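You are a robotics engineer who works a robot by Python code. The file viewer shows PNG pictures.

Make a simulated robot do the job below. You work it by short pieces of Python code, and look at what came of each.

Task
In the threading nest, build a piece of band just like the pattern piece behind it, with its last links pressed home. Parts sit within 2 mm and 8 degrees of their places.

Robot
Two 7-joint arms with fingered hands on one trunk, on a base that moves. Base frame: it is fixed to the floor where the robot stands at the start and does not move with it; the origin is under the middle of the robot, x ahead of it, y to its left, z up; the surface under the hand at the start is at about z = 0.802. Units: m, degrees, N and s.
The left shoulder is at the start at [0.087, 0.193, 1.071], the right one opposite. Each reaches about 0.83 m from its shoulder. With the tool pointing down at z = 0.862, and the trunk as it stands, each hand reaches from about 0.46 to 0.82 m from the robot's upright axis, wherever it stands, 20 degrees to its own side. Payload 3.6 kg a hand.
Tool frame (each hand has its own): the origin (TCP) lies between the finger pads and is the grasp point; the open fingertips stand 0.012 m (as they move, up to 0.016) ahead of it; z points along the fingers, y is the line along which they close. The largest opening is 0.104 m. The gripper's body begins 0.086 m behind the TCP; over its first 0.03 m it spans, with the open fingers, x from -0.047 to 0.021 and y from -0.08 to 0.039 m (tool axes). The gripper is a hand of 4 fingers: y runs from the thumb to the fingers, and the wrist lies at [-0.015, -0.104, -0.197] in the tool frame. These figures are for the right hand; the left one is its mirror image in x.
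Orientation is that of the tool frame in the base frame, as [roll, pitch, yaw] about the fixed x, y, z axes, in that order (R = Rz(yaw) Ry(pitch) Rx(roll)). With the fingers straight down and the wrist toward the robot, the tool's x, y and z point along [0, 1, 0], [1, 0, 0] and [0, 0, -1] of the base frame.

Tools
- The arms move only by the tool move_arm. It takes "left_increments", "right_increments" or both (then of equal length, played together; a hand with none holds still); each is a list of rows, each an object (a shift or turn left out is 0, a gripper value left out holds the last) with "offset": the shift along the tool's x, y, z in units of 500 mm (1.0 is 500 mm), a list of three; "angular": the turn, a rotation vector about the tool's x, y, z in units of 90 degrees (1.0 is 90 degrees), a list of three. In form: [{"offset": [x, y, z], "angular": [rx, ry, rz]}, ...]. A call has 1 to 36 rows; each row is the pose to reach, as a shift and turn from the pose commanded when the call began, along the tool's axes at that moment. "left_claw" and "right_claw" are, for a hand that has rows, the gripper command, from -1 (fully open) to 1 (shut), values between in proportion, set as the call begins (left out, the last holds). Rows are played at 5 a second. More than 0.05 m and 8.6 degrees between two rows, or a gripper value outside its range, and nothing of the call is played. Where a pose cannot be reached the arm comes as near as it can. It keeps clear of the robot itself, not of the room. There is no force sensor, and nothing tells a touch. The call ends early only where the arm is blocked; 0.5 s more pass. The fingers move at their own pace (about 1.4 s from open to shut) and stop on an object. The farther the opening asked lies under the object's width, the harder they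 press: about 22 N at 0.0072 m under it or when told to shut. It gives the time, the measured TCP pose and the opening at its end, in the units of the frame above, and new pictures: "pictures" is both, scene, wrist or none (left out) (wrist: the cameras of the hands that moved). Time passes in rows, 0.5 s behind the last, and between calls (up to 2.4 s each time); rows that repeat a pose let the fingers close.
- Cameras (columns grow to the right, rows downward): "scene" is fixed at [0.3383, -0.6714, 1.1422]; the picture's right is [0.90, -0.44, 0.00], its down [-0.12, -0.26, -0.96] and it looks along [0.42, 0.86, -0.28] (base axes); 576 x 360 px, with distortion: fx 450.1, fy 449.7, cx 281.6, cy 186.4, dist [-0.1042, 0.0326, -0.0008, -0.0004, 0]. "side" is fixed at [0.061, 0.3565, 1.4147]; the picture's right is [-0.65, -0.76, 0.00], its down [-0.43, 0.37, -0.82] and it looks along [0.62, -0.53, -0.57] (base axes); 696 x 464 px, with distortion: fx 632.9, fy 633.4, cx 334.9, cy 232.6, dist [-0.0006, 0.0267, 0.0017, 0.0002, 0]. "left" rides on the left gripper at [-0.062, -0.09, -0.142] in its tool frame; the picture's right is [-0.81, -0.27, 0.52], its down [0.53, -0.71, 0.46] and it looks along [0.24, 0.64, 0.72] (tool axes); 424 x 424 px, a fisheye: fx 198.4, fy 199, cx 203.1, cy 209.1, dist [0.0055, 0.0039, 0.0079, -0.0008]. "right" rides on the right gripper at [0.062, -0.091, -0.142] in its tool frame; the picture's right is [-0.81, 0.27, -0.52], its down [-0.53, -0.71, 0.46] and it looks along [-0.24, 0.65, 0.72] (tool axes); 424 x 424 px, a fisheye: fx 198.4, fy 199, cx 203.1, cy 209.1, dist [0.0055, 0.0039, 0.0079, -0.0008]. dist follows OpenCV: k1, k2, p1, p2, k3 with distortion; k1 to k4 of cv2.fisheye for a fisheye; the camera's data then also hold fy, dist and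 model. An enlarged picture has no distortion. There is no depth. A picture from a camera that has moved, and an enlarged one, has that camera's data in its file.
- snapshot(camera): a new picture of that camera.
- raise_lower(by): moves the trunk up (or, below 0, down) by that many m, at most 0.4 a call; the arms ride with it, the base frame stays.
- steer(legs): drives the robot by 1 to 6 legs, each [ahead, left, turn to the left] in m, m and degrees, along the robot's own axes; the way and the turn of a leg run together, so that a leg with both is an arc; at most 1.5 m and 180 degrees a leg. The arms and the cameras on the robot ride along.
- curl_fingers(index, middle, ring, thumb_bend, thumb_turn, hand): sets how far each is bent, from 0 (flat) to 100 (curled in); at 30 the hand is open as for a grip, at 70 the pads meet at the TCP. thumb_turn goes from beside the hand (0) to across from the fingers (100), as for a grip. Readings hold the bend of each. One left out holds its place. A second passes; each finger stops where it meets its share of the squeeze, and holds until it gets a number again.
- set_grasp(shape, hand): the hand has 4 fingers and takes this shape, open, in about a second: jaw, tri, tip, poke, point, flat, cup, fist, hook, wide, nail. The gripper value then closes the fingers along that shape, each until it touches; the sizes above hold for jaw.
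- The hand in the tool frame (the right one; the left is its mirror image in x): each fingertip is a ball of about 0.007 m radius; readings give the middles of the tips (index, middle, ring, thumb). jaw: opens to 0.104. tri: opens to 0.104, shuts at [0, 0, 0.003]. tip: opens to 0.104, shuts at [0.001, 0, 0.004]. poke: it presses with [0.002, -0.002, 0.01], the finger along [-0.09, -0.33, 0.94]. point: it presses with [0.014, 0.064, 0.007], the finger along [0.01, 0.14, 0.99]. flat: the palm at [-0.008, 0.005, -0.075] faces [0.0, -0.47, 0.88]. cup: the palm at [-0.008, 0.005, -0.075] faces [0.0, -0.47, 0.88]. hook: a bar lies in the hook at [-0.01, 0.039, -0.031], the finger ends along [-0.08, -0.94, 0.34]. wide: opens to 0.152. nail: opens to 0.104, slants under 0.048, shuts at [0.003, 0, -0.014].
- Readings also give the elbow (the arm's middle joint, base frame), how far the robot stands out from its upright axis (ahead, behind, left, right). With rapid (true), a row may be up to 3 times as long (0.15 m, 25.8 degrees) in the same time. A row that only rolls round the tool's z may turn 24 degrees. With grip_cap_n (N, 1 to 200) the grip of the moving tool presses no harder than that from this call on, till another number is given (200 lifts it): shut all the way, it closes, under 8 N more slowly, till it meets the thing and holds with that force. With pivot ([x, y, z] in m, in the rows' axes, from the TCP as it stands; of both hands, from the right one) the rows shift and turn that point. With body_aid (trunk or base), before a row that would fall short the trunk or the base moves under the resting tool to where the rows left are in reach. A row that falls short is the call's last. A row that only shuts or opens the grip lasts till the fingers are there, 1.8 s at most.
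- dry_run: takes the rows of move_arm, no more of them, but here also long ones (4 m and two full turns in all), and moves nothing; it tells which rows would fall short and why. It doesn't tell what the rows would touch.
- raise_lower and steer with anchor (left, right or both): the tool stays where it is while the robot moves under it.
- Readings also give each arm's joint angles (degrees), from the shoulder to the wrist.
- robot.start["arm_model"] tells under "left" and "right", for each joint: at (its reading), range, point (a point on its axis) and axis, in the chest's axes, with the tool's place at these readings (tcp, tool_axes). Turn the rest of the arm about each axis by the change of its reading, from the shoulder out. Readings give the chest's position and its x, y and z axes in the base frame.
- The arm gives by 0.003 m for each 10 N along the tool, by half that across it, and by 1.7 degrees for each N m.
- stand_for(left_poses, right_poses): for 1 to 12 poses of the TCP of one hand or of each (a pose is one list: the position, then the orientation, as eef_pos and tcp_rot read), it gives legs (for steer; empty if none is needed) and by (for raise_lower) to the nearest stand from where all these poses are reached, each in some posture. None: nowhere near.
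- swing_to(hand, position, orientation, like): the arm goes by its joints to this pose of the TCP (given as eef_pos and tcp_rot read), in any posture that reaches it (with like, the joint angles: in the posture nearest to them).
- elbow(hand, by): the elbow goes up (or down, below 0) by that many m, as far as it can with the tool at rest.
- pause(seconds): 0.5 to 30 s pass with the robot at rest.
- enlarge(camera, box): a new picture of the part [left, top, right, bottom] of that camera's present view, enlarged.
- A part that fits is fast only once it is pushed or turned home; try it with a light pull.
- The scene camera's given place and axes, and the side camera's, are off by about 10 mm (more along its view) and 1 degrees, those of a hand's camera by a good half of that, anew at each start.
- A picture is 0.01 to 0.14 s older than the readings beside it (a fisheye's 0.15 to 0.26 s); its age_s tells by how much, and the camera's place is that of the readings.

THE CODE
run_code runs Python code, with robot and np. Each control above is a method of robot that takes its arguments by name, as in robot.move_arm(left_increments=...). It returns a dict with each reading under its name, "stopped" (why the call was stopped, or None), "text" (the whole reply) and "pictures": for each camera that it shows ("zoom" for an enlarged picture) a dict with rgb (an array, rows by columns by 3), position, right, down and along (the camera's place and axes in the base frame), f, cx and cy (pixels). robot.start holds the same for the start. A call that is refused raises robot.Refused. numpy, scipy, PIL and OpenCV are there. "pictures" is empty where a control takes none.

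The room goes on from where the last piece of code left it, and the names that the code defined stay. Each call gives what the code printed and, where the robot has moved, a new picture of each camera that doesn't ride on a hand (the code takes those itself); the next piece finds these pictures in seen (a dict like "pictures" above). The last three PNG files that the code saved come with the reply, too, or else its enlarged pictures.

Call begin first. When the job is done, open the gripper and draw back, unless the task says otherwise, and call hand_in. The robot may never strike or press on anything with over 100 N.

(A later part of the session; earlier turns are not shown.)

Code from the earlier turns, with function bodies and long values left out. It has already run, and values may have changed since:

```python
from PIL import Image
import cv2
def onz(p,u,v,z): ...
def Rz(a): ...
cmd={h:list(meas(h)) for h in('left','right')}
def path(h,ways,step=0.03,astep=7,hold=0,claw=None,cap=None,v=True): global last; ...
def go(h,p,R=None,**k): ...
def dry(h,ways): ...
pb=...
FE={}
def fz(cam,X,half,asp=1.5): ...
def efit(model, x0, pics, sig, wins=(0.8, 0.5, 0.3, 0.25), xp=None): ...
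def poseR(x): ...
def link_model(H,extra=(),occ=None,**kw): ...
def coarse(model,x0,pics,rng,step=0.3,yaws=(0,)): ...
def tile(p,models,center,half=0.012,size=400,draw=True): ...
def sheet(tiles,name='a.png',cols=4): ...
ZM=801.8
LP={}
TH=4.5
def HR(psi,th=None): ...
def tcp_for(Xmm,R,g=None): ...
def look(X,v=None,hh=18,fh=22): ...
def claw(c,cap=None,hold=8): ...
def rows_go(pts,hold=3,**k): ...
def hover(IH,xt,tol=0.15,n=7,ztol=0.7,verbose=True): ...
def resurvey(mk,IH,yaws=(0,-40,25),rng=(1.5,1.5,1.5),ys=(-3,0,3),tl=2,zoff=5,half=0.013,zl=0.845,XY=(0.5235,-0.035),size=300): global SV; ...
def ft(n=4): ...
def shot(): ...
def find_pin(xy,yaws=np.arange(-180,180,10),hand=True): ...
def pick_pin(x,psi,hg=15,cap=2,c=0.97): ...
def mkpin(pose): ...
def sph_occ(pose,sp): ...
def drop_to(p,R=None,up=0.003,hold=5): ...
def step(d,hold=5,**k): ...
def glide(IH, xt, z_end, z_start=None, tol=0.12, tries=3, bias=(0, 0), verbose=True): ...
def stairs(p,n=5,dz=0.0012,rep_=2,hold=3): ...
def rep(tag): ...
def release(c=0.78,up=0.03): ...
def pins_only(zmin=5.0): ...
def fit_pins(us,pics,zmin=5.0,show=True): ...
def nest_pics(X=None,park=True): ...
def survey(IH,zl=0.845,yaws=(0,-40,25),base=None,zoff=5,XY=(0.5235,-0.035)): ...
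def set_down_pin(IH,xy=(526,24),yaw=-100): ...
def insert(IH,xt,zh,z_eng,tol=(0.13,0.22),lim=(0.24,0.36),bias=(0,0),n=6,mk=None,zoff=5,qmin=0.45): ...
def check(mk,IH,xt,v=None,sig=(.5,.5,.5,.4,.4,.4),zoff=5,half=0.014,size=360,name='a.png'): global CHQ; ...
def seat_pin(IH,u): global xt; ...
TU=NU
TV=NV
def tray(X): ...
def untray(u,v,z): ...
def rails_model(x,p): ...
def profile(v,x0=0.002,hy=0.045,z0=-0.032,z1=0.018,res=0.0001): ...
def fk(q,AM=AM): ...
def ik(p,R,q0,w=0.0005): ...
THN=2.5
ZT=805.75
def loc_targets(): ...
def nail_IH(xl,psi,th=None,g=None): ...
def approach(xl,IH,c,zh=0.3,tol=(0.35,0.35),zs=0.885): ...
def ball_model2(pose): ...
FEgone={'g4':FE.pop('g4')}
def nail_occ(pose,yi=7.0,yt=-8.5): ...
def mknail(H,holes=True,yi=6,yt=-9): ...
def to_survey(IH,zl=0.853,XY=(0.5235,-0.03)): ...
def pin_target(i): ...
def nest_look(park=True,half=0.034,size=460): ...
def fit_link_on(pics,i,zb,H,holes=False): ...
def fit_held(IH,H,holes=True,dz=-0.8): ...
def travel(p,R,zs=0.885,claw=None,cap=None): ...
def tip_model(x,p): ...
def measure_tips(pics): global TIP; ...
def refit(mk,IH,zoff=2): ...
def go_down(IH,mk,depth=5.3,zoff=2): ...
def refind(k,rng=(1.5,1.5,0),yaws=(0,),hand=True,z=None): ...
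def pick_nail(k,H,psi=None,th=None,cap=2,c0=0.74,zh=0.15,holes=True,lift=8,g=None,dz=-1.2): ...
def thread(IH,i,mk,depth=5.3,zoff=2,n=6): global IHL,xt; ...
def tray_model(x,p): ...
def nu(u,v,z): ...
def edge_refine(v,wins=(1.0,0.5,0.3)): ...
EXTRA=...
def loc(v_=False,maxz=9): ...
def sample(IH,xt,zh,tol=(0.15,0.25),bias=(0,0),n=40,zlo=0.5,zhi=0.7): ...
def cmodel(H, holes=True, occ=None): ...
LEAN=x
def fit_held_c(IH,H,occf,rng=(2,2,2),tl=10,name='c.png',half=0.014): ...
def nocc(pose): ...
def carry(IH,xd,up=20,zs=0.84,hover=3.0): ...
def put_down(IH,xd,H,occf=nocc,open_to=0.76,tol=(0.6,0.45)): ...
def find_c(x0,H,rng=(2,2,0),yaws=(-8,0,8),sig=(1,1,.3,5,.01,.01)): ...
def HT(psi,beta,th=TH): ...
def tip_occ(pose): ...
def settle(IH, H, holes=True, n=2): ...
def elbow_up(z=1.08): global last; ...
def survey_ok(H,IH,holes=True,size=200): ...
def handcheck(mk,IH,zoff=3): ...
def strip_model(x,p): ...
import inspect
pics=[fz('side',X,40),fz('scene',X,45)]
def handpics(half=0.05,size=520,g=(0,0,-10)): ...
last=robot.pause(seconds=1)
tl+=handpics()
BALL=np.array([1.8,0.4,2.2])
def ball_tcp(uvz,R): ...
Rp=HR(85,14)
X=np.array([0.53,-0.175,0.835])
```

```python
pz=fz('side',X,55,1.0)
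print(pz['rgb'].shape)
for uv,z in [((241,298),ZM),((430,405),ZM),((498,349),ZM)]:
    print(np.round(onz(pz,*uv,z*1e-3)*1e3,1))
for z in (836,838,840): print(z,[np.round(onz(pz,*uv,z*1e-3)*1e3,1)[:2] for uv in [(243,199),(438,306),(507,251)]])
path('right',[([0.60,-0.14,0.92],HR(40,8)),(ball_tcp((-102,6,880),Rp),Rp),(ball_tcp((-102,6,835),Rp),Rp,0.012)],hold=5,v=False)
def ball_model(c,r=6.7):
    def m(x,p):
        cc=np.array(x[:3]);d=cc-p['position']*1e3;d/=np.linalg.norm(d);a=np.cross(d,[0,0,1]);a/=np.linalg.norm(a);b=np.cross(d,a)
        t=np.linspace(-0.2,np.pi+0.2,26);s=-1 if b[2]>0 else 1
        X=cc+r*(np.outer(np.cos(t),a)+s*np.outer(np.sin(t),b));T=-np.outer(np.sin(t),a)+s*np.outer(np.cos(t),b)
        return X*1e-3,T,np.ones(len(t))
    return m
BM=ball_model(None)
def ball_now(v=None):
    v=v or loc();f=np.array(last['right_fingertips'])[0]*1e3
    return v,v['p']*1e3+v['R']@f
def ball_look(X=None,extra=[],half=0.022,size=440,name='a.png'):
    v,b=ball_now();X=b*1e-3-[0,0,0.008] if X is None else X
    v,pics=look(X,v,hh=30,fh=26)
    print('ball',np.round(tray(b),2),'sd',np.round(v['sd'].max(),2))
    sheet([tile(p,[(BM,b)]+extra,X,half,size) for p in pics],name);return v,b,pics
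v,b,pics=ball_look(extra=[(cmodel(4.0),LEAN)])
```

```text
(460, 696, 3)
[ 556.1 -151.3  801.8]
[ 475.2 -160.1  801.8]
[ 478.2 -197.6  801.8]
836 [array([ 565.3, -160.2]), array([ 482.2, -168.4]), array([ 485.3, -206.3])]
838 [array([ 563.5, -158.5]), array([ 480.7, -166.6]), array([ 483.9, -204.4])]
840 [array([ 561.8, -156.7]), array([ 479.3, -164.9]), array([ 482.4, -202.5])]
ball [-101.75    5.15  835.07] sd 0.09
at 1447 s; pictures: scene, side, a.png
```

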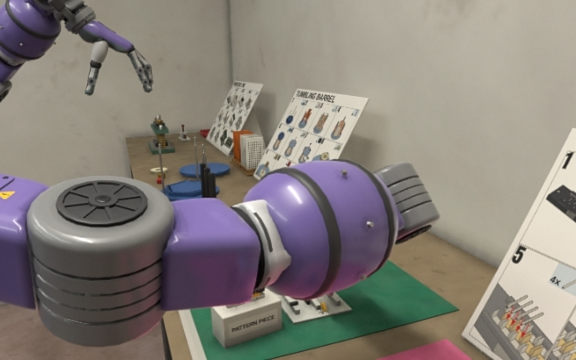

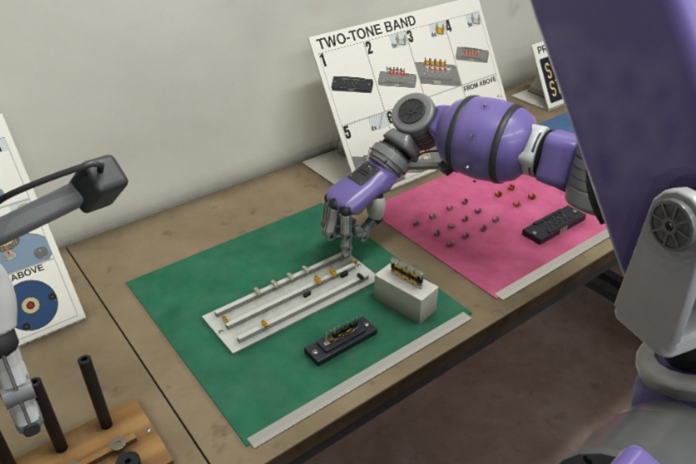

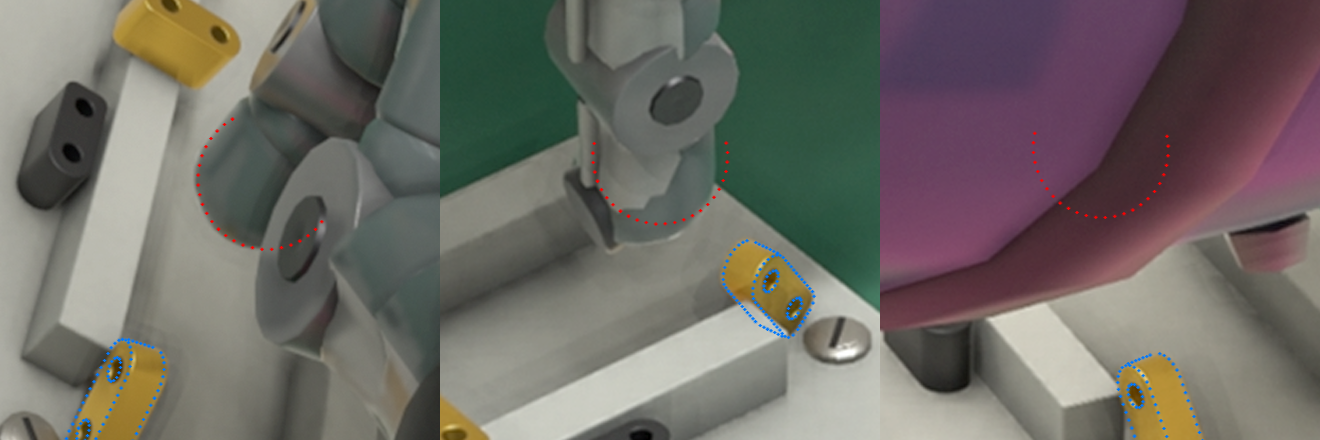

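```python
elbow_up()
print(np.array(last['right_fingertips'])*1e3)
v,b,pics=ball_look(extra=[(cmodel(4.0),LEAN)],half=0.016,size=500)
print(v['dp']*1e3,v['dr'],v['res'])
```

```text
elbow [0.359, -0.3493, 1.0785] None
[[  1.8   0.4   2.2]
 [ -9.3  -2.6 -47. ]
 [-25.1  -6.6 -55.3]
 [  6.4  -2.4 -40.5]]
ball [-101.85    5.33  835.2 ] sd 0.1
[-0.6571  0.19    0.1958] [ 0.1814  0.1834 -0.2364] {'G1': 0.02, 'G2': 0.02, 'kT': 0.13, 'bF': 0.09, 'sTR': 0.21, 'sNL': 0.09}
at 1448 s; pictures: scene, side, a.png
```

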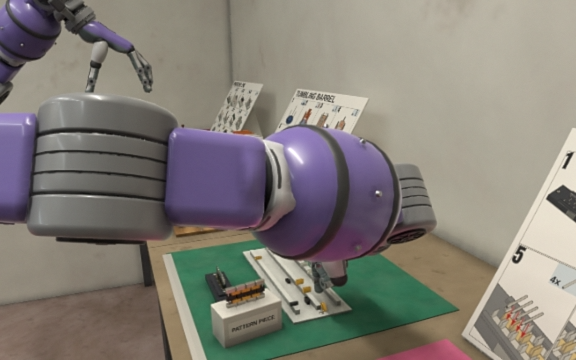

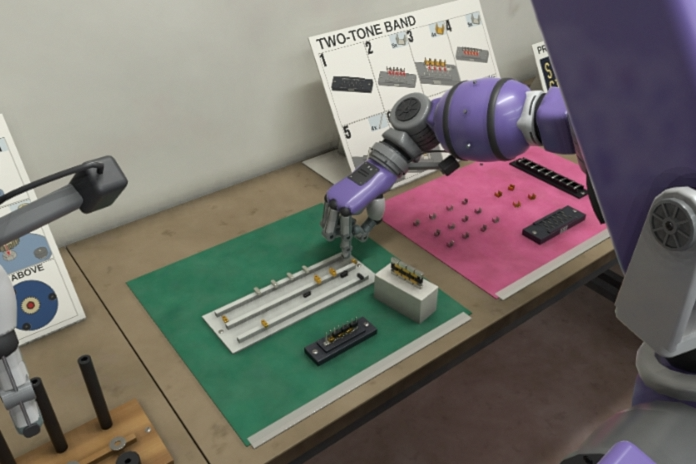

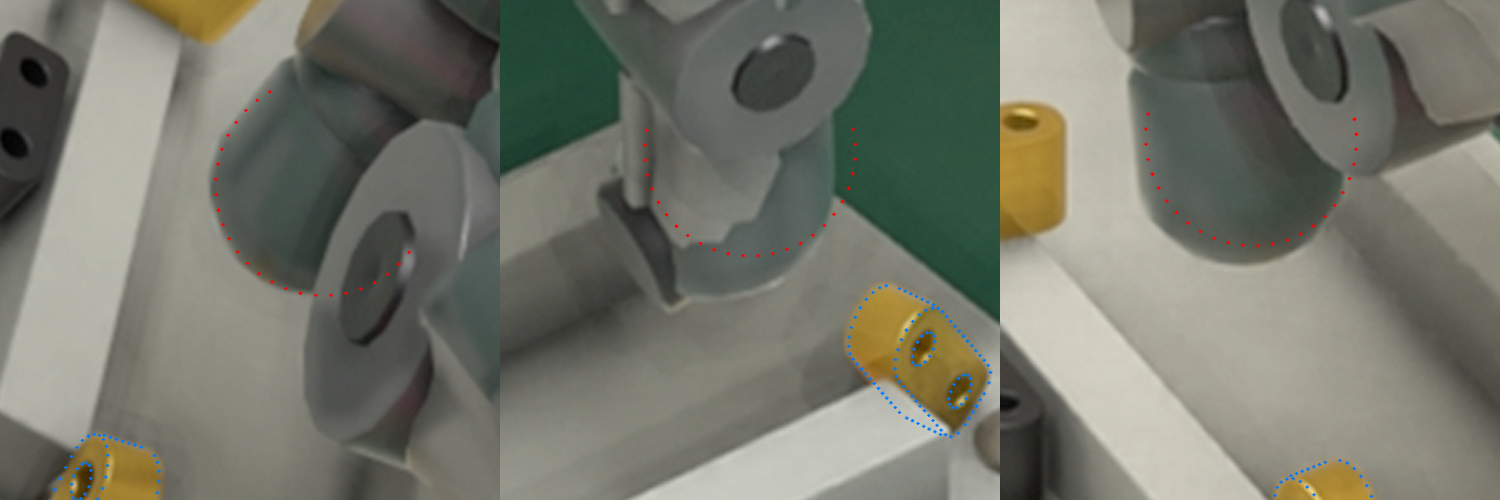

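```python
b0=untray(*(tray(b)+[1.5,-0.3,-1.7]))
def bm2(x,p):
    return ball_model(None,x[3])(x,p)
xb,s,q=efit(bm2,list(b0)+[6.7],pics,[1,1,1,.3],wins=(1,.7,.5,.3));print(np.round(tray(xb),2),xb[3],q)
BALL2=v['R'].T@(np.array(xb[:3])-v['p']*1e3);print(BALL2)
sheet([tile(p,[(bm2,xb)],np.array(xb[:3])*1e-3,0.014,450) for p in pics])
```

```text
[-99.94   5.48 832.87] 6.66822919902103 [0.23, 0.27, 0.81]
[1.6464 1.6855 4.9296]
at 1448 s; pictures: a.png
```

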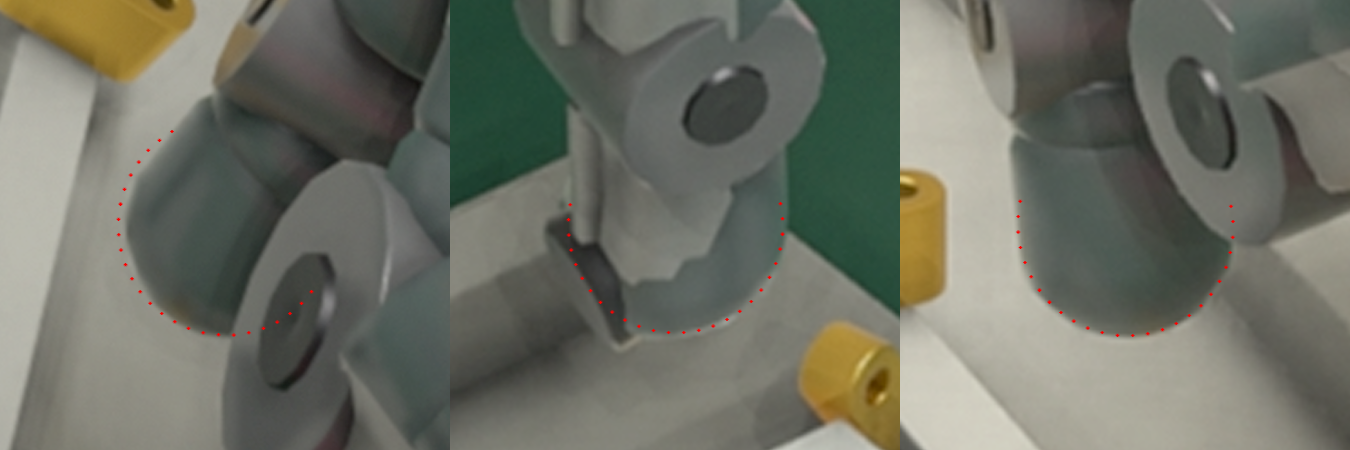

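```python
BALL=BALL2.copy()
def ball_now(v=None):
    v=v or loc();return v,v['p']*1e3+v['R']@BALL
def ball_to(Xmm,R=None,step=0.004,n=2,tol=0.45,up=3):
    # place the ball's centre at Xmm (free air), coming from above
    R=cmd['right'][1] if R is None else R;Xmm=np.array(Xmm,float);p=tcp_for(Xmm,R,BALL)
    go('right',p+[0,0,up*1e-3],R,step=step,hold=4,v=False)
    for i in range(n+1):
        v,b=ball_now();off=b*1e-3-(cmd['right'][0]+cmd['right'][1]@BALL*1e-3)
        if i and np.abs(b-Xmm).max()<tol: break
        if i: rows_go([p-off+[0.001,0.001,up*1e-3]]*2+[p-off+[0,0,up*1e-3]]*2,hold=0)
        go('right',p-off,R,step=0.0012,hold=5,v=False)
    v,b=ball_now();print('ball at',np.round(tray(b),2),'err',np.round(b-Xmm,2));return v,b
ax=poseR(LEAN)[:,0];rc=LEAN[:3]+3.8*ax;hd=np.r_[ax[:2]/np.linalg.norm(ax[:2]),0];print(ax,tray(rc))
zc=821.0;dc=np.sqrt(9.5**2-(zc-rc[2])**2)
S0=np.r_[(rc+hd*(dc+2))[:2],zc]
v,b=ball_to(S0)
gap=(b-rc)@hd-np.sqrt(9.5**2-(b[2]-rc[2])**2);print('gap',gap,'side',(b-rc)@np.cross([0,0,1],hd))
v,b,pics=ball_look(X=(LEAN[:3]+[0,3,4])*1e-3,extra=[(cmodel(4.0),LEAN)],half=0.018,size=450)
```

```text
[-0.0827  0.5451  0.8343] [-113.6124    5.0657  814.9254]
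ball at [-104.93    3.17  821.4 ] err [ 0.26 -0.39  0.4 ]
gap 1.9331075667308824 side -0.19903613846305168
ball [-104.94    3.17  821.41] sd 0.19
at 1454 s; pictures: scene, side, a.png
```

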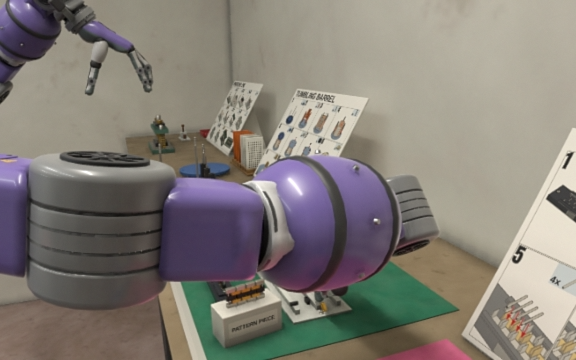

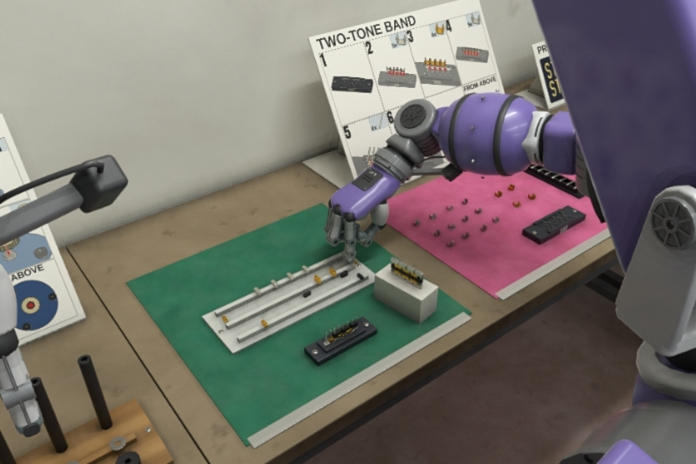

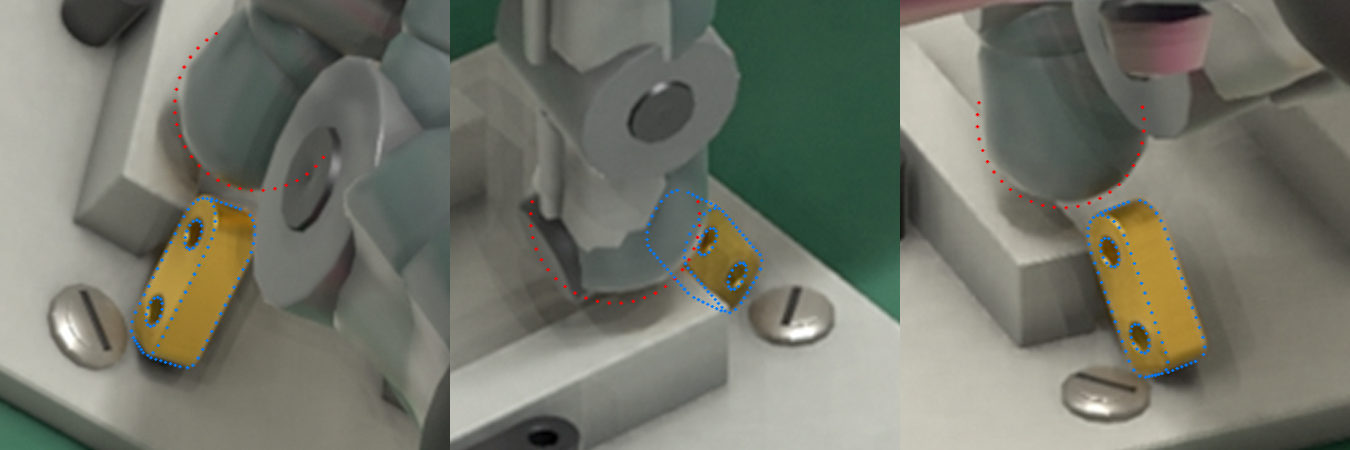

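```python
c=cmd['right'][0].copy()
rows_go([c-hd*d*1e-3-[0,0,0.0007] for d in (1.3,1.3,2.6,2.6,3.9,3.9,5.2,5.2,6.6)],hold=5)
v,b,pics=ball_look(X=(LEAN[:3]+[0,0,3])*1e-3,extra=[(cmodel(4.0),LEAN)],half=0.018,size=450)
```

```text
ball [-111.2     5.02  820.5 ] sd 0.17
at 1457 s; pictures: scene, side, a.png
```

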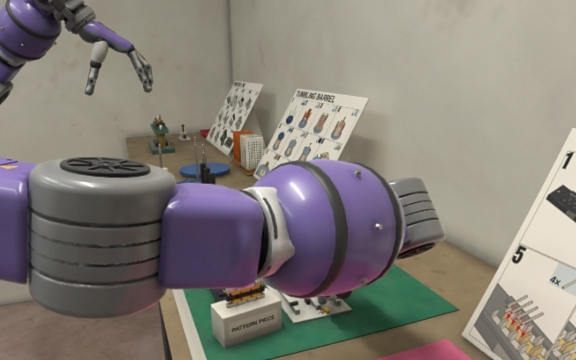

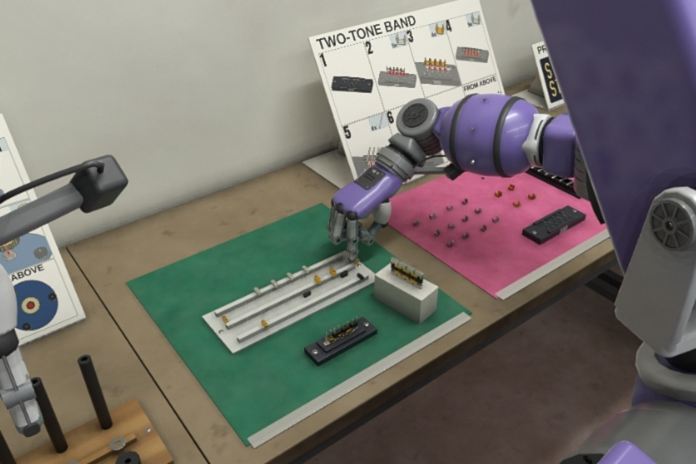

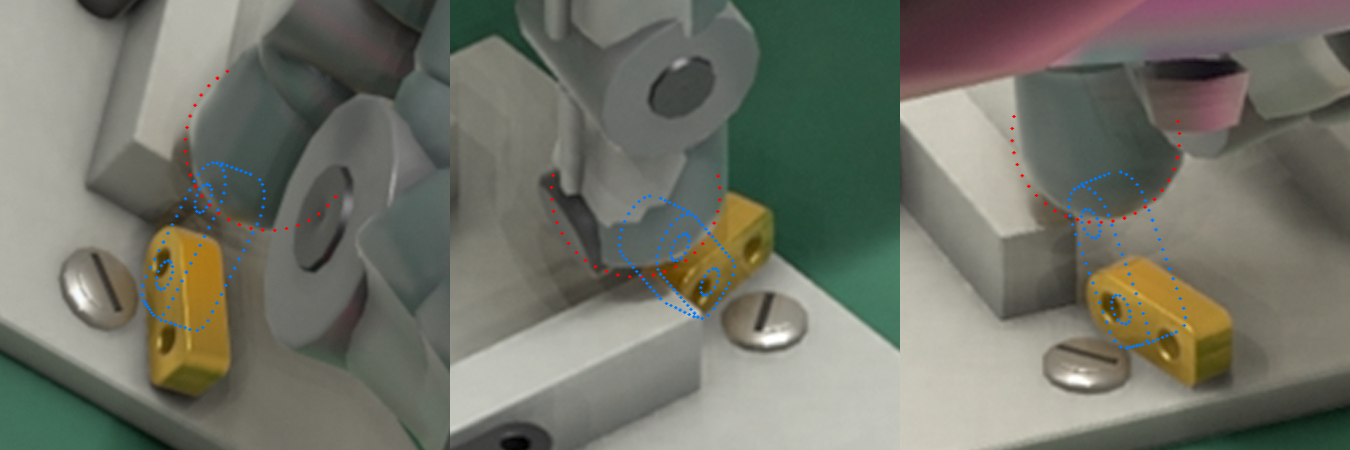

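```python
go('right',cmd['right'][0]+[0,0,0.03],step=0.008,hold=2,v=False)
Rq=HR(-5,0)
path('right',[([0.62,-0.16,0.875],HR(40,6)),(ball_tcp((-112,-4,850),Rq),Rq)],hold=5,v=False);elbow_up()
x0=np.r_[untray(-119.3,6.8,ZT+2.8),97,0,90]
xg=find_c(x0,4.0,rng=(2.5,2.5,0),yaws=(-10,0,10))
```

```text
[ 631.26 -184.37  808.49  100.28    0.     90.  ] [0.75, 0.63, 0.77] tray [-119.8     6.58  808.49]
at 1462 s; pictures: scene, side, a.png
```

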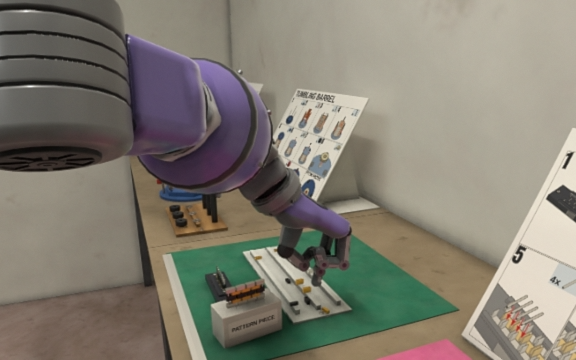

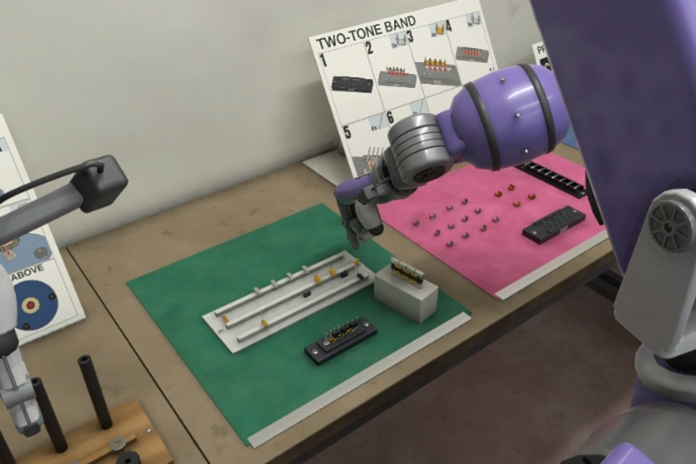

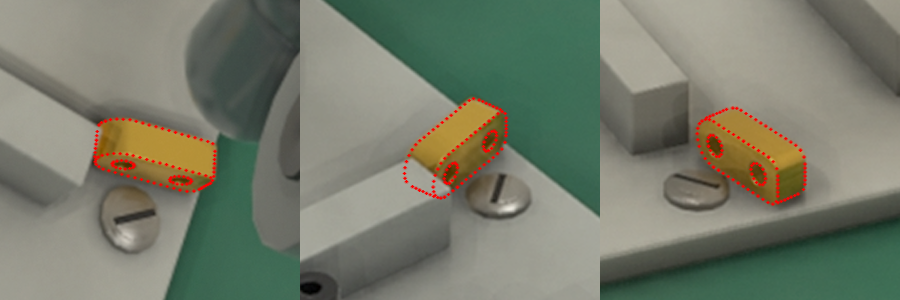

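```python
v,b=ball_to(untray(-119.9,-5.5,815.0),step=0.005)
v,b,pics=ball_look(X=(xg[:3]+[-3,0,3])*1e-3,extra=[(cmodel(4.0),xg)],half=0.018,size=400,name='b.png')
if abs(tray(b)[0]+119.9)<0.7:
    go('right',cmd['right'][0]+TV*0.0125,step=0.0015,hold=5,v=False)
    v,b,pics=ball_look(X=(xg[:3]+TV*8+[0,0,3])*1e-3,extra=[(cmodel(4.0),xg)],half=0.018,size=400)
```

```text
ball at [-120.25   -5.92  815.84] err [-0.45 -0.31  0.84]
ball [-120.25   -5.92  815.85] sd 0.08
ball [-120.09    6.95  815.05] sd 0.08
at 1474 s; pictures: scene, side, b.png, a.png
```

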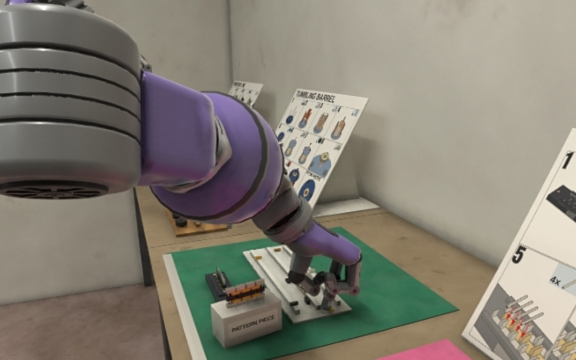

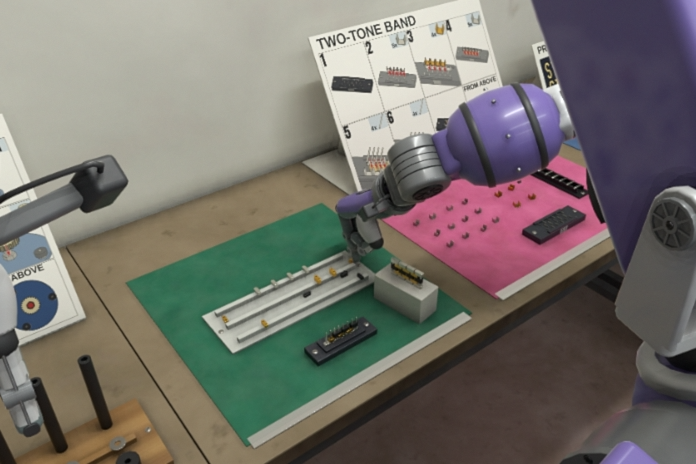

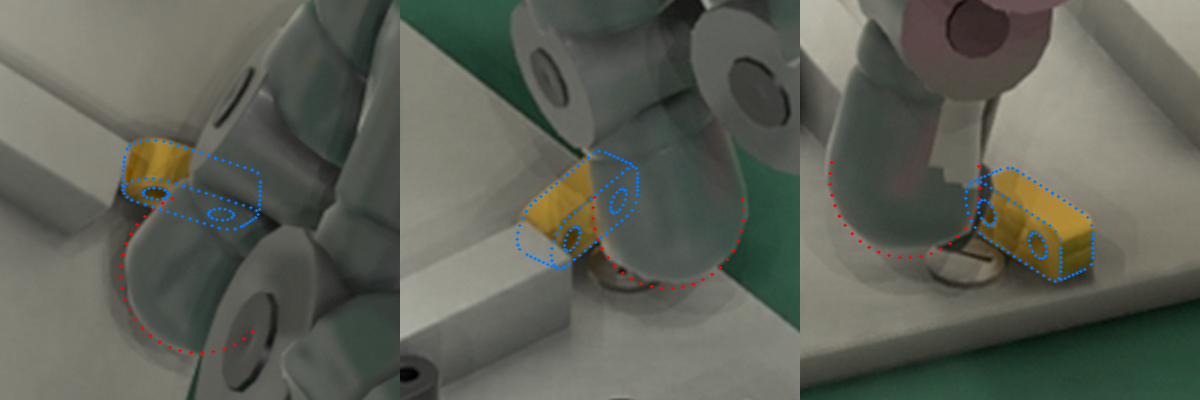

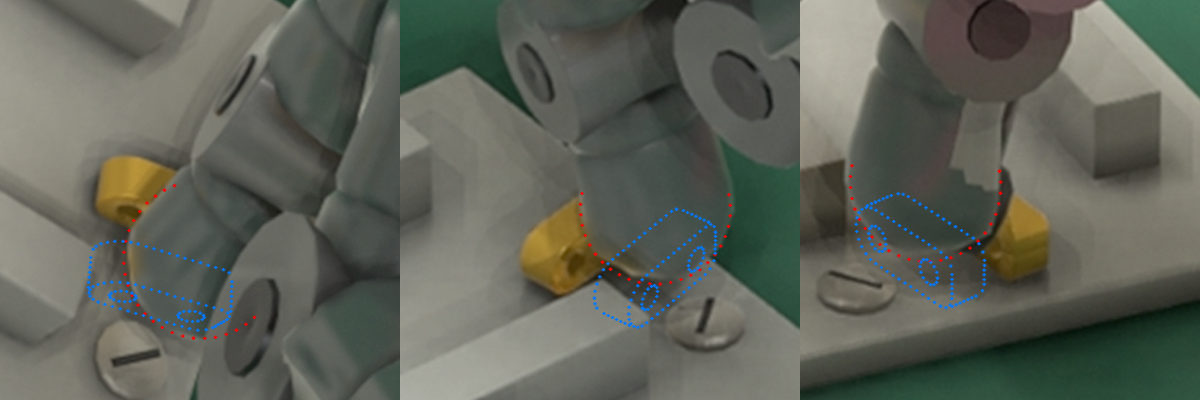

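```python
c=cmd['right'][0].copy()
path('right',[(c-TV*0.003+[0,0,0.001],None,0.002),(c-TV*0.003+[0,0,0.035],None,0.008),(ball_tcp((-108,4,852),Rq),Rq)],hold=5,v=False);elbow_up()
xg=find_c(np.r_[untray(-119.8,15.2,ZT+2.8),87,0,90],4.0,rng=(2,2,0),yaws=(-10,0,10))
Image.open('a.png').save('b.png')
xb_,tl=refind('bF',rng=(0.8,0.8,0));sheet(tl)
```

```text
[ 639.02 -183.01  808.45   96.41    0.     90.  ] [0.88, 0.86, 0.86] tray [-117.77   14.2   808.45]
bF moved [ 0.01  0.02 -0.01 -0.26] [0.9, 0.85, 0.77] tray [-86.6  -7.  805.8] -94.4
at 1477 s; pictures: scene, side, b.png, a.png
```

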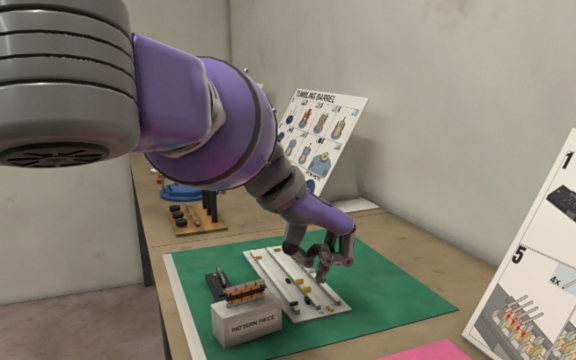

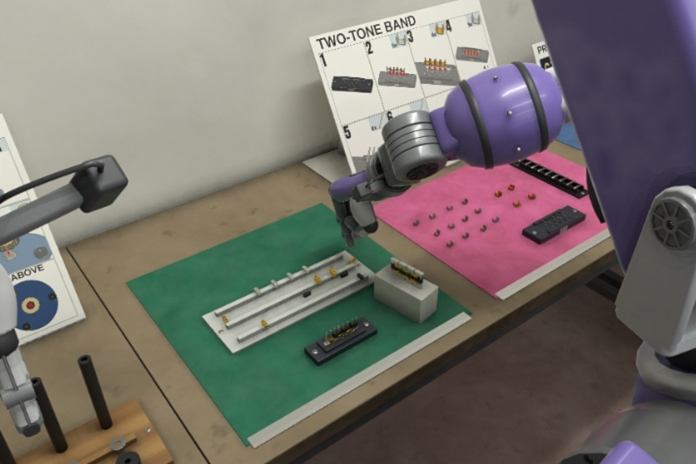

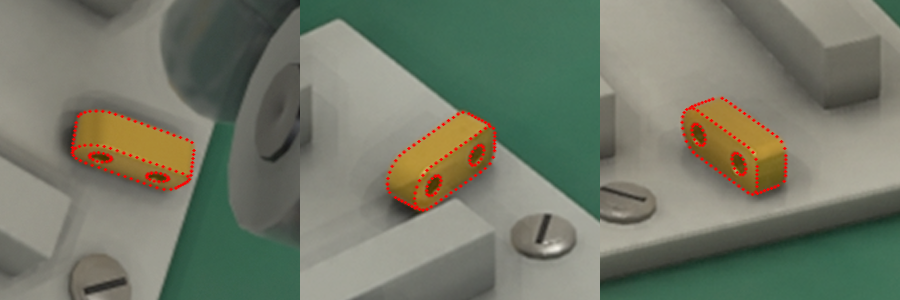

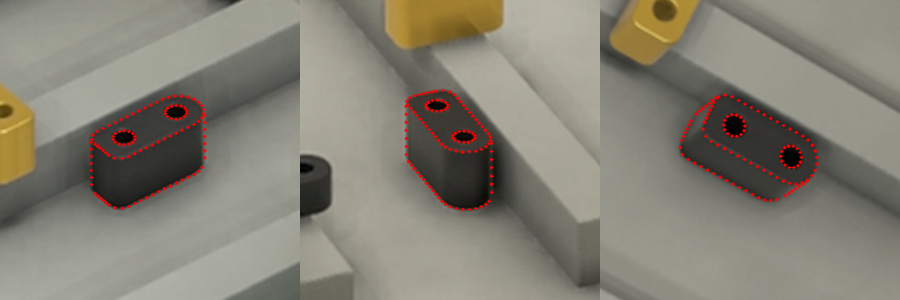

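```python
if 'bF' in FE: FEgone['bF']=FE.pop('bF')
Rp=HR(85,21)
path('right',[([0.615,-0.15,0.875],HR(40,10)),(ball_tcp((-86.6,-7.5,850),Rp),Rp)],hold=3,v=False)
v,b=ball_to(untray(-86.6,-7.6,821.3),step=0.005,n=4,tol=0.35);elbow_up()
mb=link_model(7.0)
v,b,pics=ball_look(X=(xb_[:3]+[0,0,7])*1e-3,extra=[(mb,xb_)],half=0.018,size=450)
```

```text
ball at [-86.69  -7.34 821.49] err [ 0.26 -0.11  0.19]
elbow [0.3463, -0.3623, 1.0464] None
ball [-87.02  -7.11 821.81] sd 0.12
at 1491 s; pictures: scene, side, a.png
```

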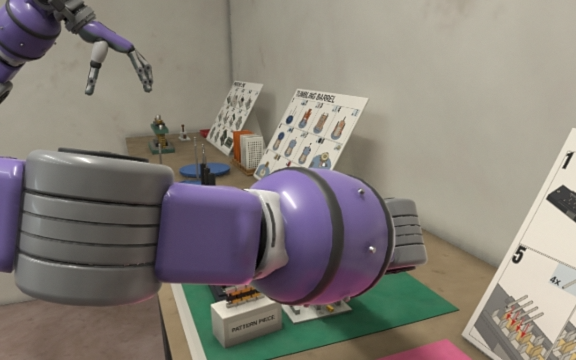

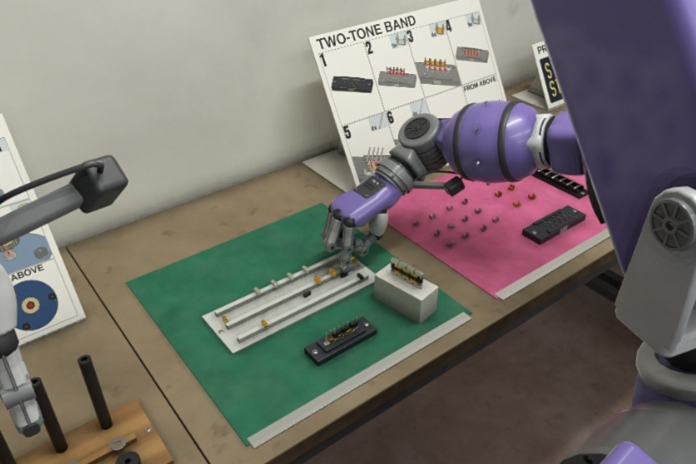

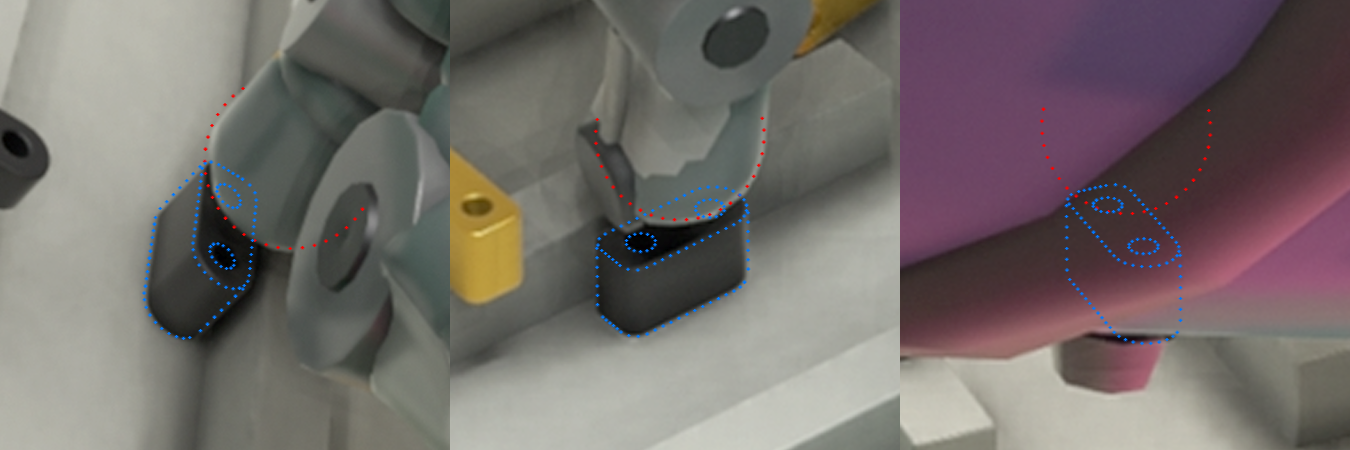

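```python
c=cmd['right'][0].copy()
rows_go([c+[0,0,-0.0015]-TV*0.0004]*2+[c+[0,0,-0.0029]-TV*0.0004],hold=5)
v,b=ball_now();print(np.round(tray(b),2),ft(2))
c=cmd['right'][0].copy();dd=-np.cos(np.radians(20))*TU-np.sin(np.radians(20))*TV
go('right',c+dd*0.004,step=0.0014,hold=5,v=False)
def track_b(xp,b=None):
    X=(xp[:3]+[0,0,5])*1e-3;v,b=ball_now();v,pics=look(X,v,hh=30,fh=26)
    def occ(Xp,p):
        d=Xp*1e3-p['position']*1e3;L=np.linalg.norm(d,axis=1);d/=L[:,None];w=np.ones(len(d))
        for hh in (0,5,10):
            s=b+[0,0,hh]-p['position']*1e3;t=d@s;w*=~((np.linalg.norm(s-d*t[:,None],axis=1)<7.6)&(t<L))
        return w
    m=link_model(7.0,occ=occ)
    x=coarse(m,xp,pics[:2],(3,3,0),0.4,(-16,-8,0,8,16));x,s,q=efit(m,x,pics[:2],[1,1,.2,5,2,2],wins=(.8,.6,.4,.3,.25))
    print('ball',np.round(tray(b),2),'link',np.round(tray(x),2),np.round(x[3:],1),q)
    sheet([tile(p,[(BM,b),(m,x)],X,0.018,450) for p in pics[:2]]);return x,b
xb2,b=track_b(xb_+np.r_[dd*2,0,0,0])
```

```text
[-86.59  -7.42 818.65] [[1.9, -0.5, 2.3], [6.4, -2.4, -40.5]]
ball [-90.52  -8.73 818.59] link [-89.69  -8.15 805.81] [-94.5  -0.9  -1.9] [0.89, 0.71]
at 1494 s; pictures: scene, side, a.png
```

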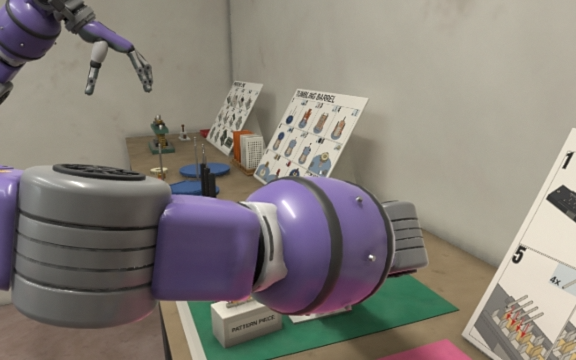

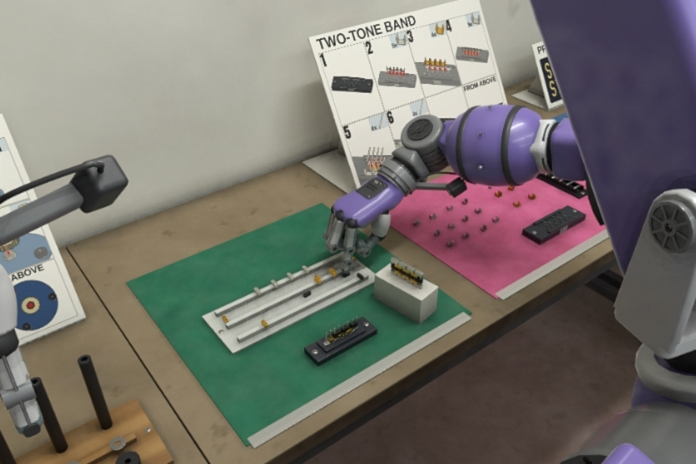

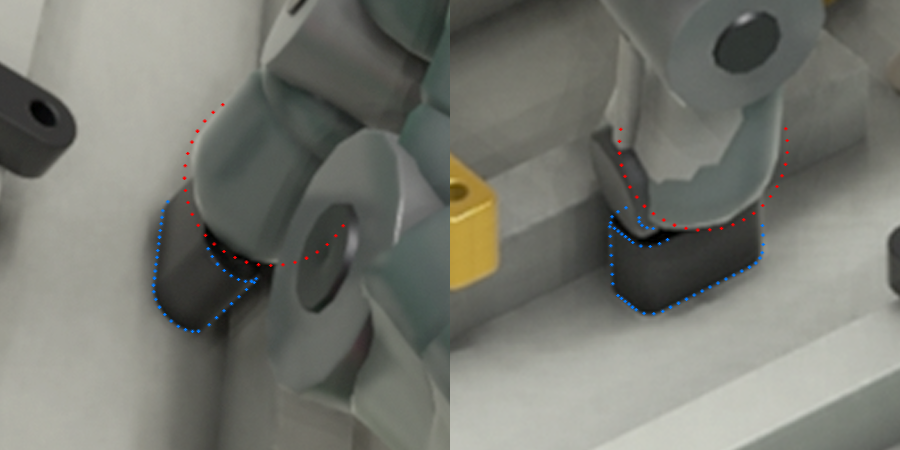

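```python
c=cmd['right'][0].copy()
go('right',c+dd*0.012,step=0.0015,hold=5,v=False)
xb2,b=track_b(xb2+np.r_[dd*12,0,0,0]);Image.open('a.png').save('b.png')
def drag(d,dpsi=0,n=8):
    p,R=cmd['right'];cb=p+R@BALL*1e-3
    w=[]
    for k in range(1,n+1):
        R2=Rz(dpsi*k/n)@R;w.append((cb+np.array(d)*1e-3*k/n-R2@BALL*1e-3,R2,1.0))
    return path('right',w,hold=5,v=False)
if abs(xb2[5])<5 and np.linalg.norm((b-xb2[:3])[:2])<2:
    drag(dd*10,12)
    xb2,b=track_b(xb2+np.r_[dd*10,5,0,0])
```

```text
ball [-101.4   -13.23  818.34] link [-100.    -12.1   805.78] [-97.1  -0.1  -0.8] [0.9, 0.72]
ball [-111.52  -16.6   818.79] link [-111.25  -16.    806.32] [-96.   -1.4   1.3] [0.62, 0.45]
at 1500 s; pictures: scene, side, b.png, a.png
```

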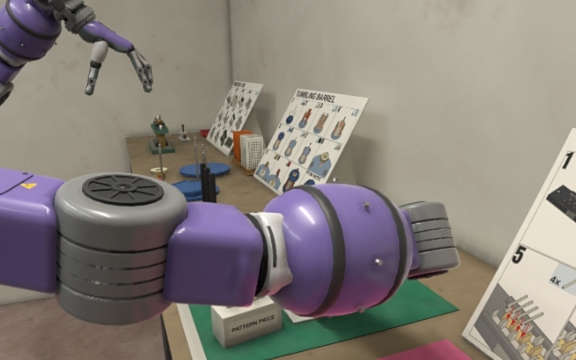

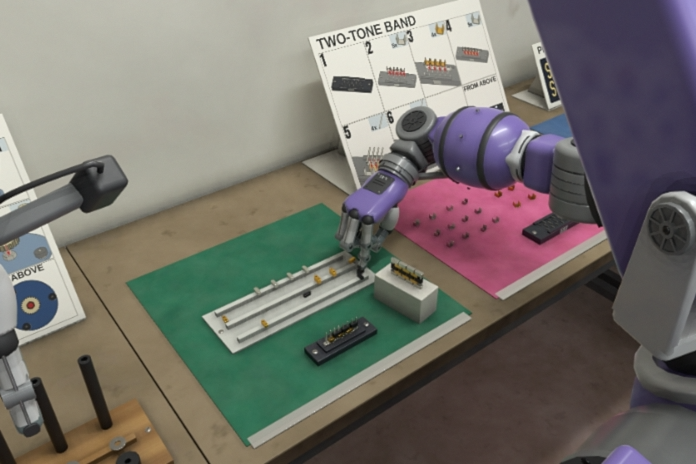

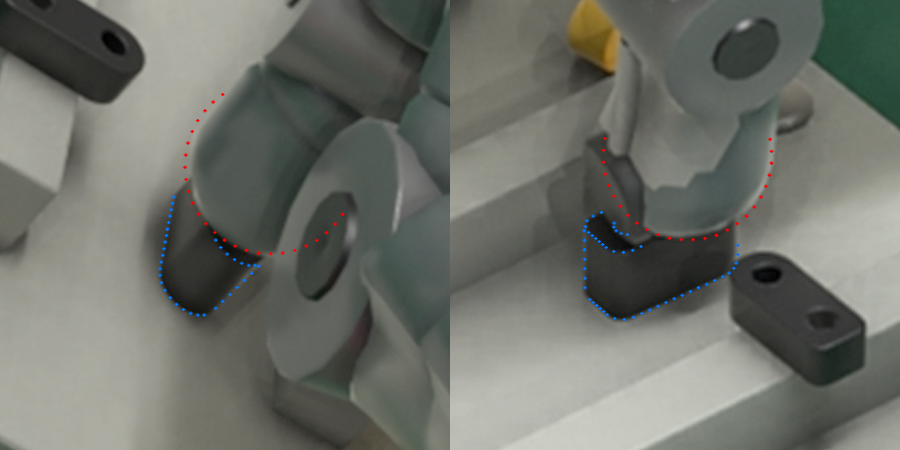

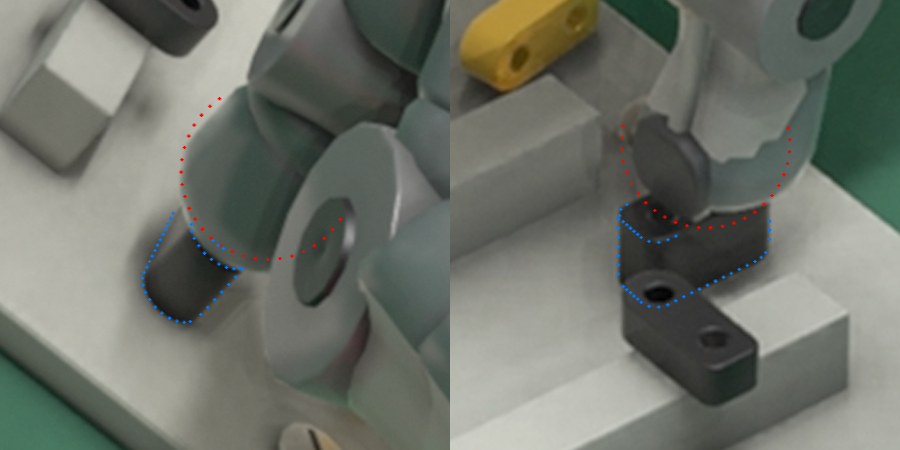

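```python
print(ft(2))
c=cmd['right'][0].copy()
rows_go([c+[0,0,0.0015],c+[0,0,0.003],c+[0,0,0.006],c+[0,0,0.012]],hold=3);print(ft(2))
path('right',[(c+[0,0,0.04],None,0.01),(ball_tcp((-100,-8,858),HR(30,4)),HR(30,4))],hold=5,v=False);elbow_up()
LP['bF']=np.r_[xb2[:2],ZT,xb2[3],0,0]
xb_,tl=refind('bF',rng=(2,2,0),yaws=(-8,0,8));sheet(tl)
```

```text
[[3.5, 0.2, 3.5], [5.5, -4.2, -40.7]]
[[3.5, 0.2, 3.5], [5.5, -4.2, -40.7]]
bF moved [ 0.21 -0.42  0.07 -0.4 ] [0.73, 0.84, 0.71] tray [-111.6  -15.8  805.8] -96.4
at 1505 s; pictures: scene, side, a.png
```

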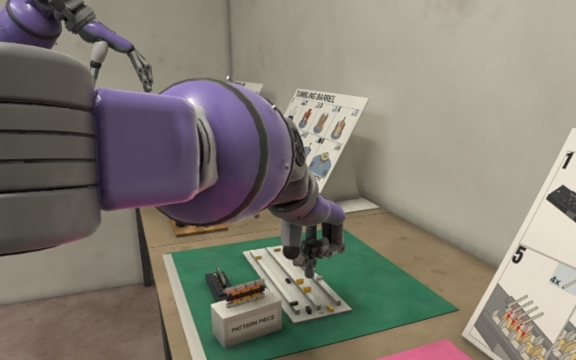

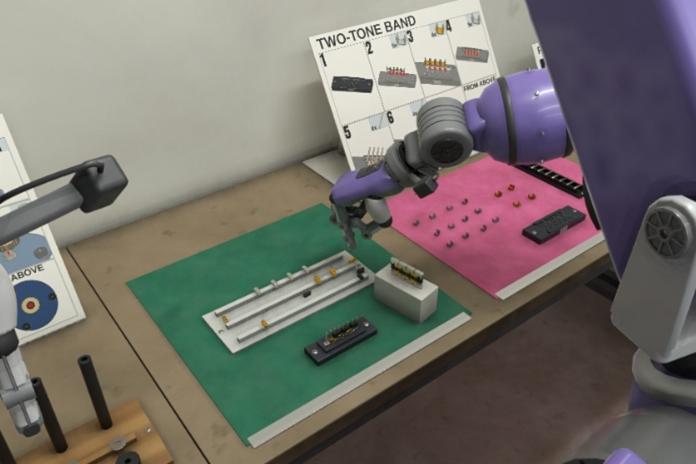

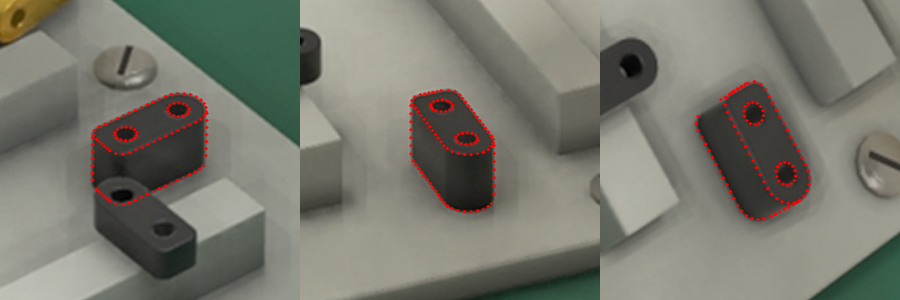

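```python
LP['bF']=xb_.copy();LP['bF'][2]=ZT
go('right',[0.60,-0.12,0.90],HR(-21,2.5),hold=3,v=False);elbow_up()
last=robot.set_grasp(shape='nail',hand='right')
tl=[]
for c in (0.55,0.62,0.68,0.74,0.8,0.88):
    claw(c,2,6)
    if c in (0.62,0.74,0.88):
        p,R=cmd['right'];X=p+R@np.array([2.8,0,-10])*1e-3
        q=fz('scene',X,40,1.5);im=tile(q,[],X,0.04,800)[250:600]
        cv2.line(im,(0,int(150+45*0.93)),(800,int(150+45*0.93)),(255,0,0),1);tl.append(im)
Image.fromarray(np.vstack(tl)).save('a.png')
```

```text
w 0.0233 [  2.8  20.2 -14.1   2.3 -19.3 -14.7]
w 0.0198 [  3.   17.3 -14.3   2.9 -18.7 -14.4]
w 0.0168 [  2.6  14.6 -14.1   3.  -16.1 -14.5]
w 0.0145 [  2.8  14.2 -14.7   2.2 -14.6 -15.6]
w 0.0101 [  3.6  13.1 -13.4   3.1 -14.6 -15.2]
w 0.0082 [  2.7  11.1 -14.4   3.5 -10.9 -15. ]
at 1521 s; pictures: scene, side, a.png
```

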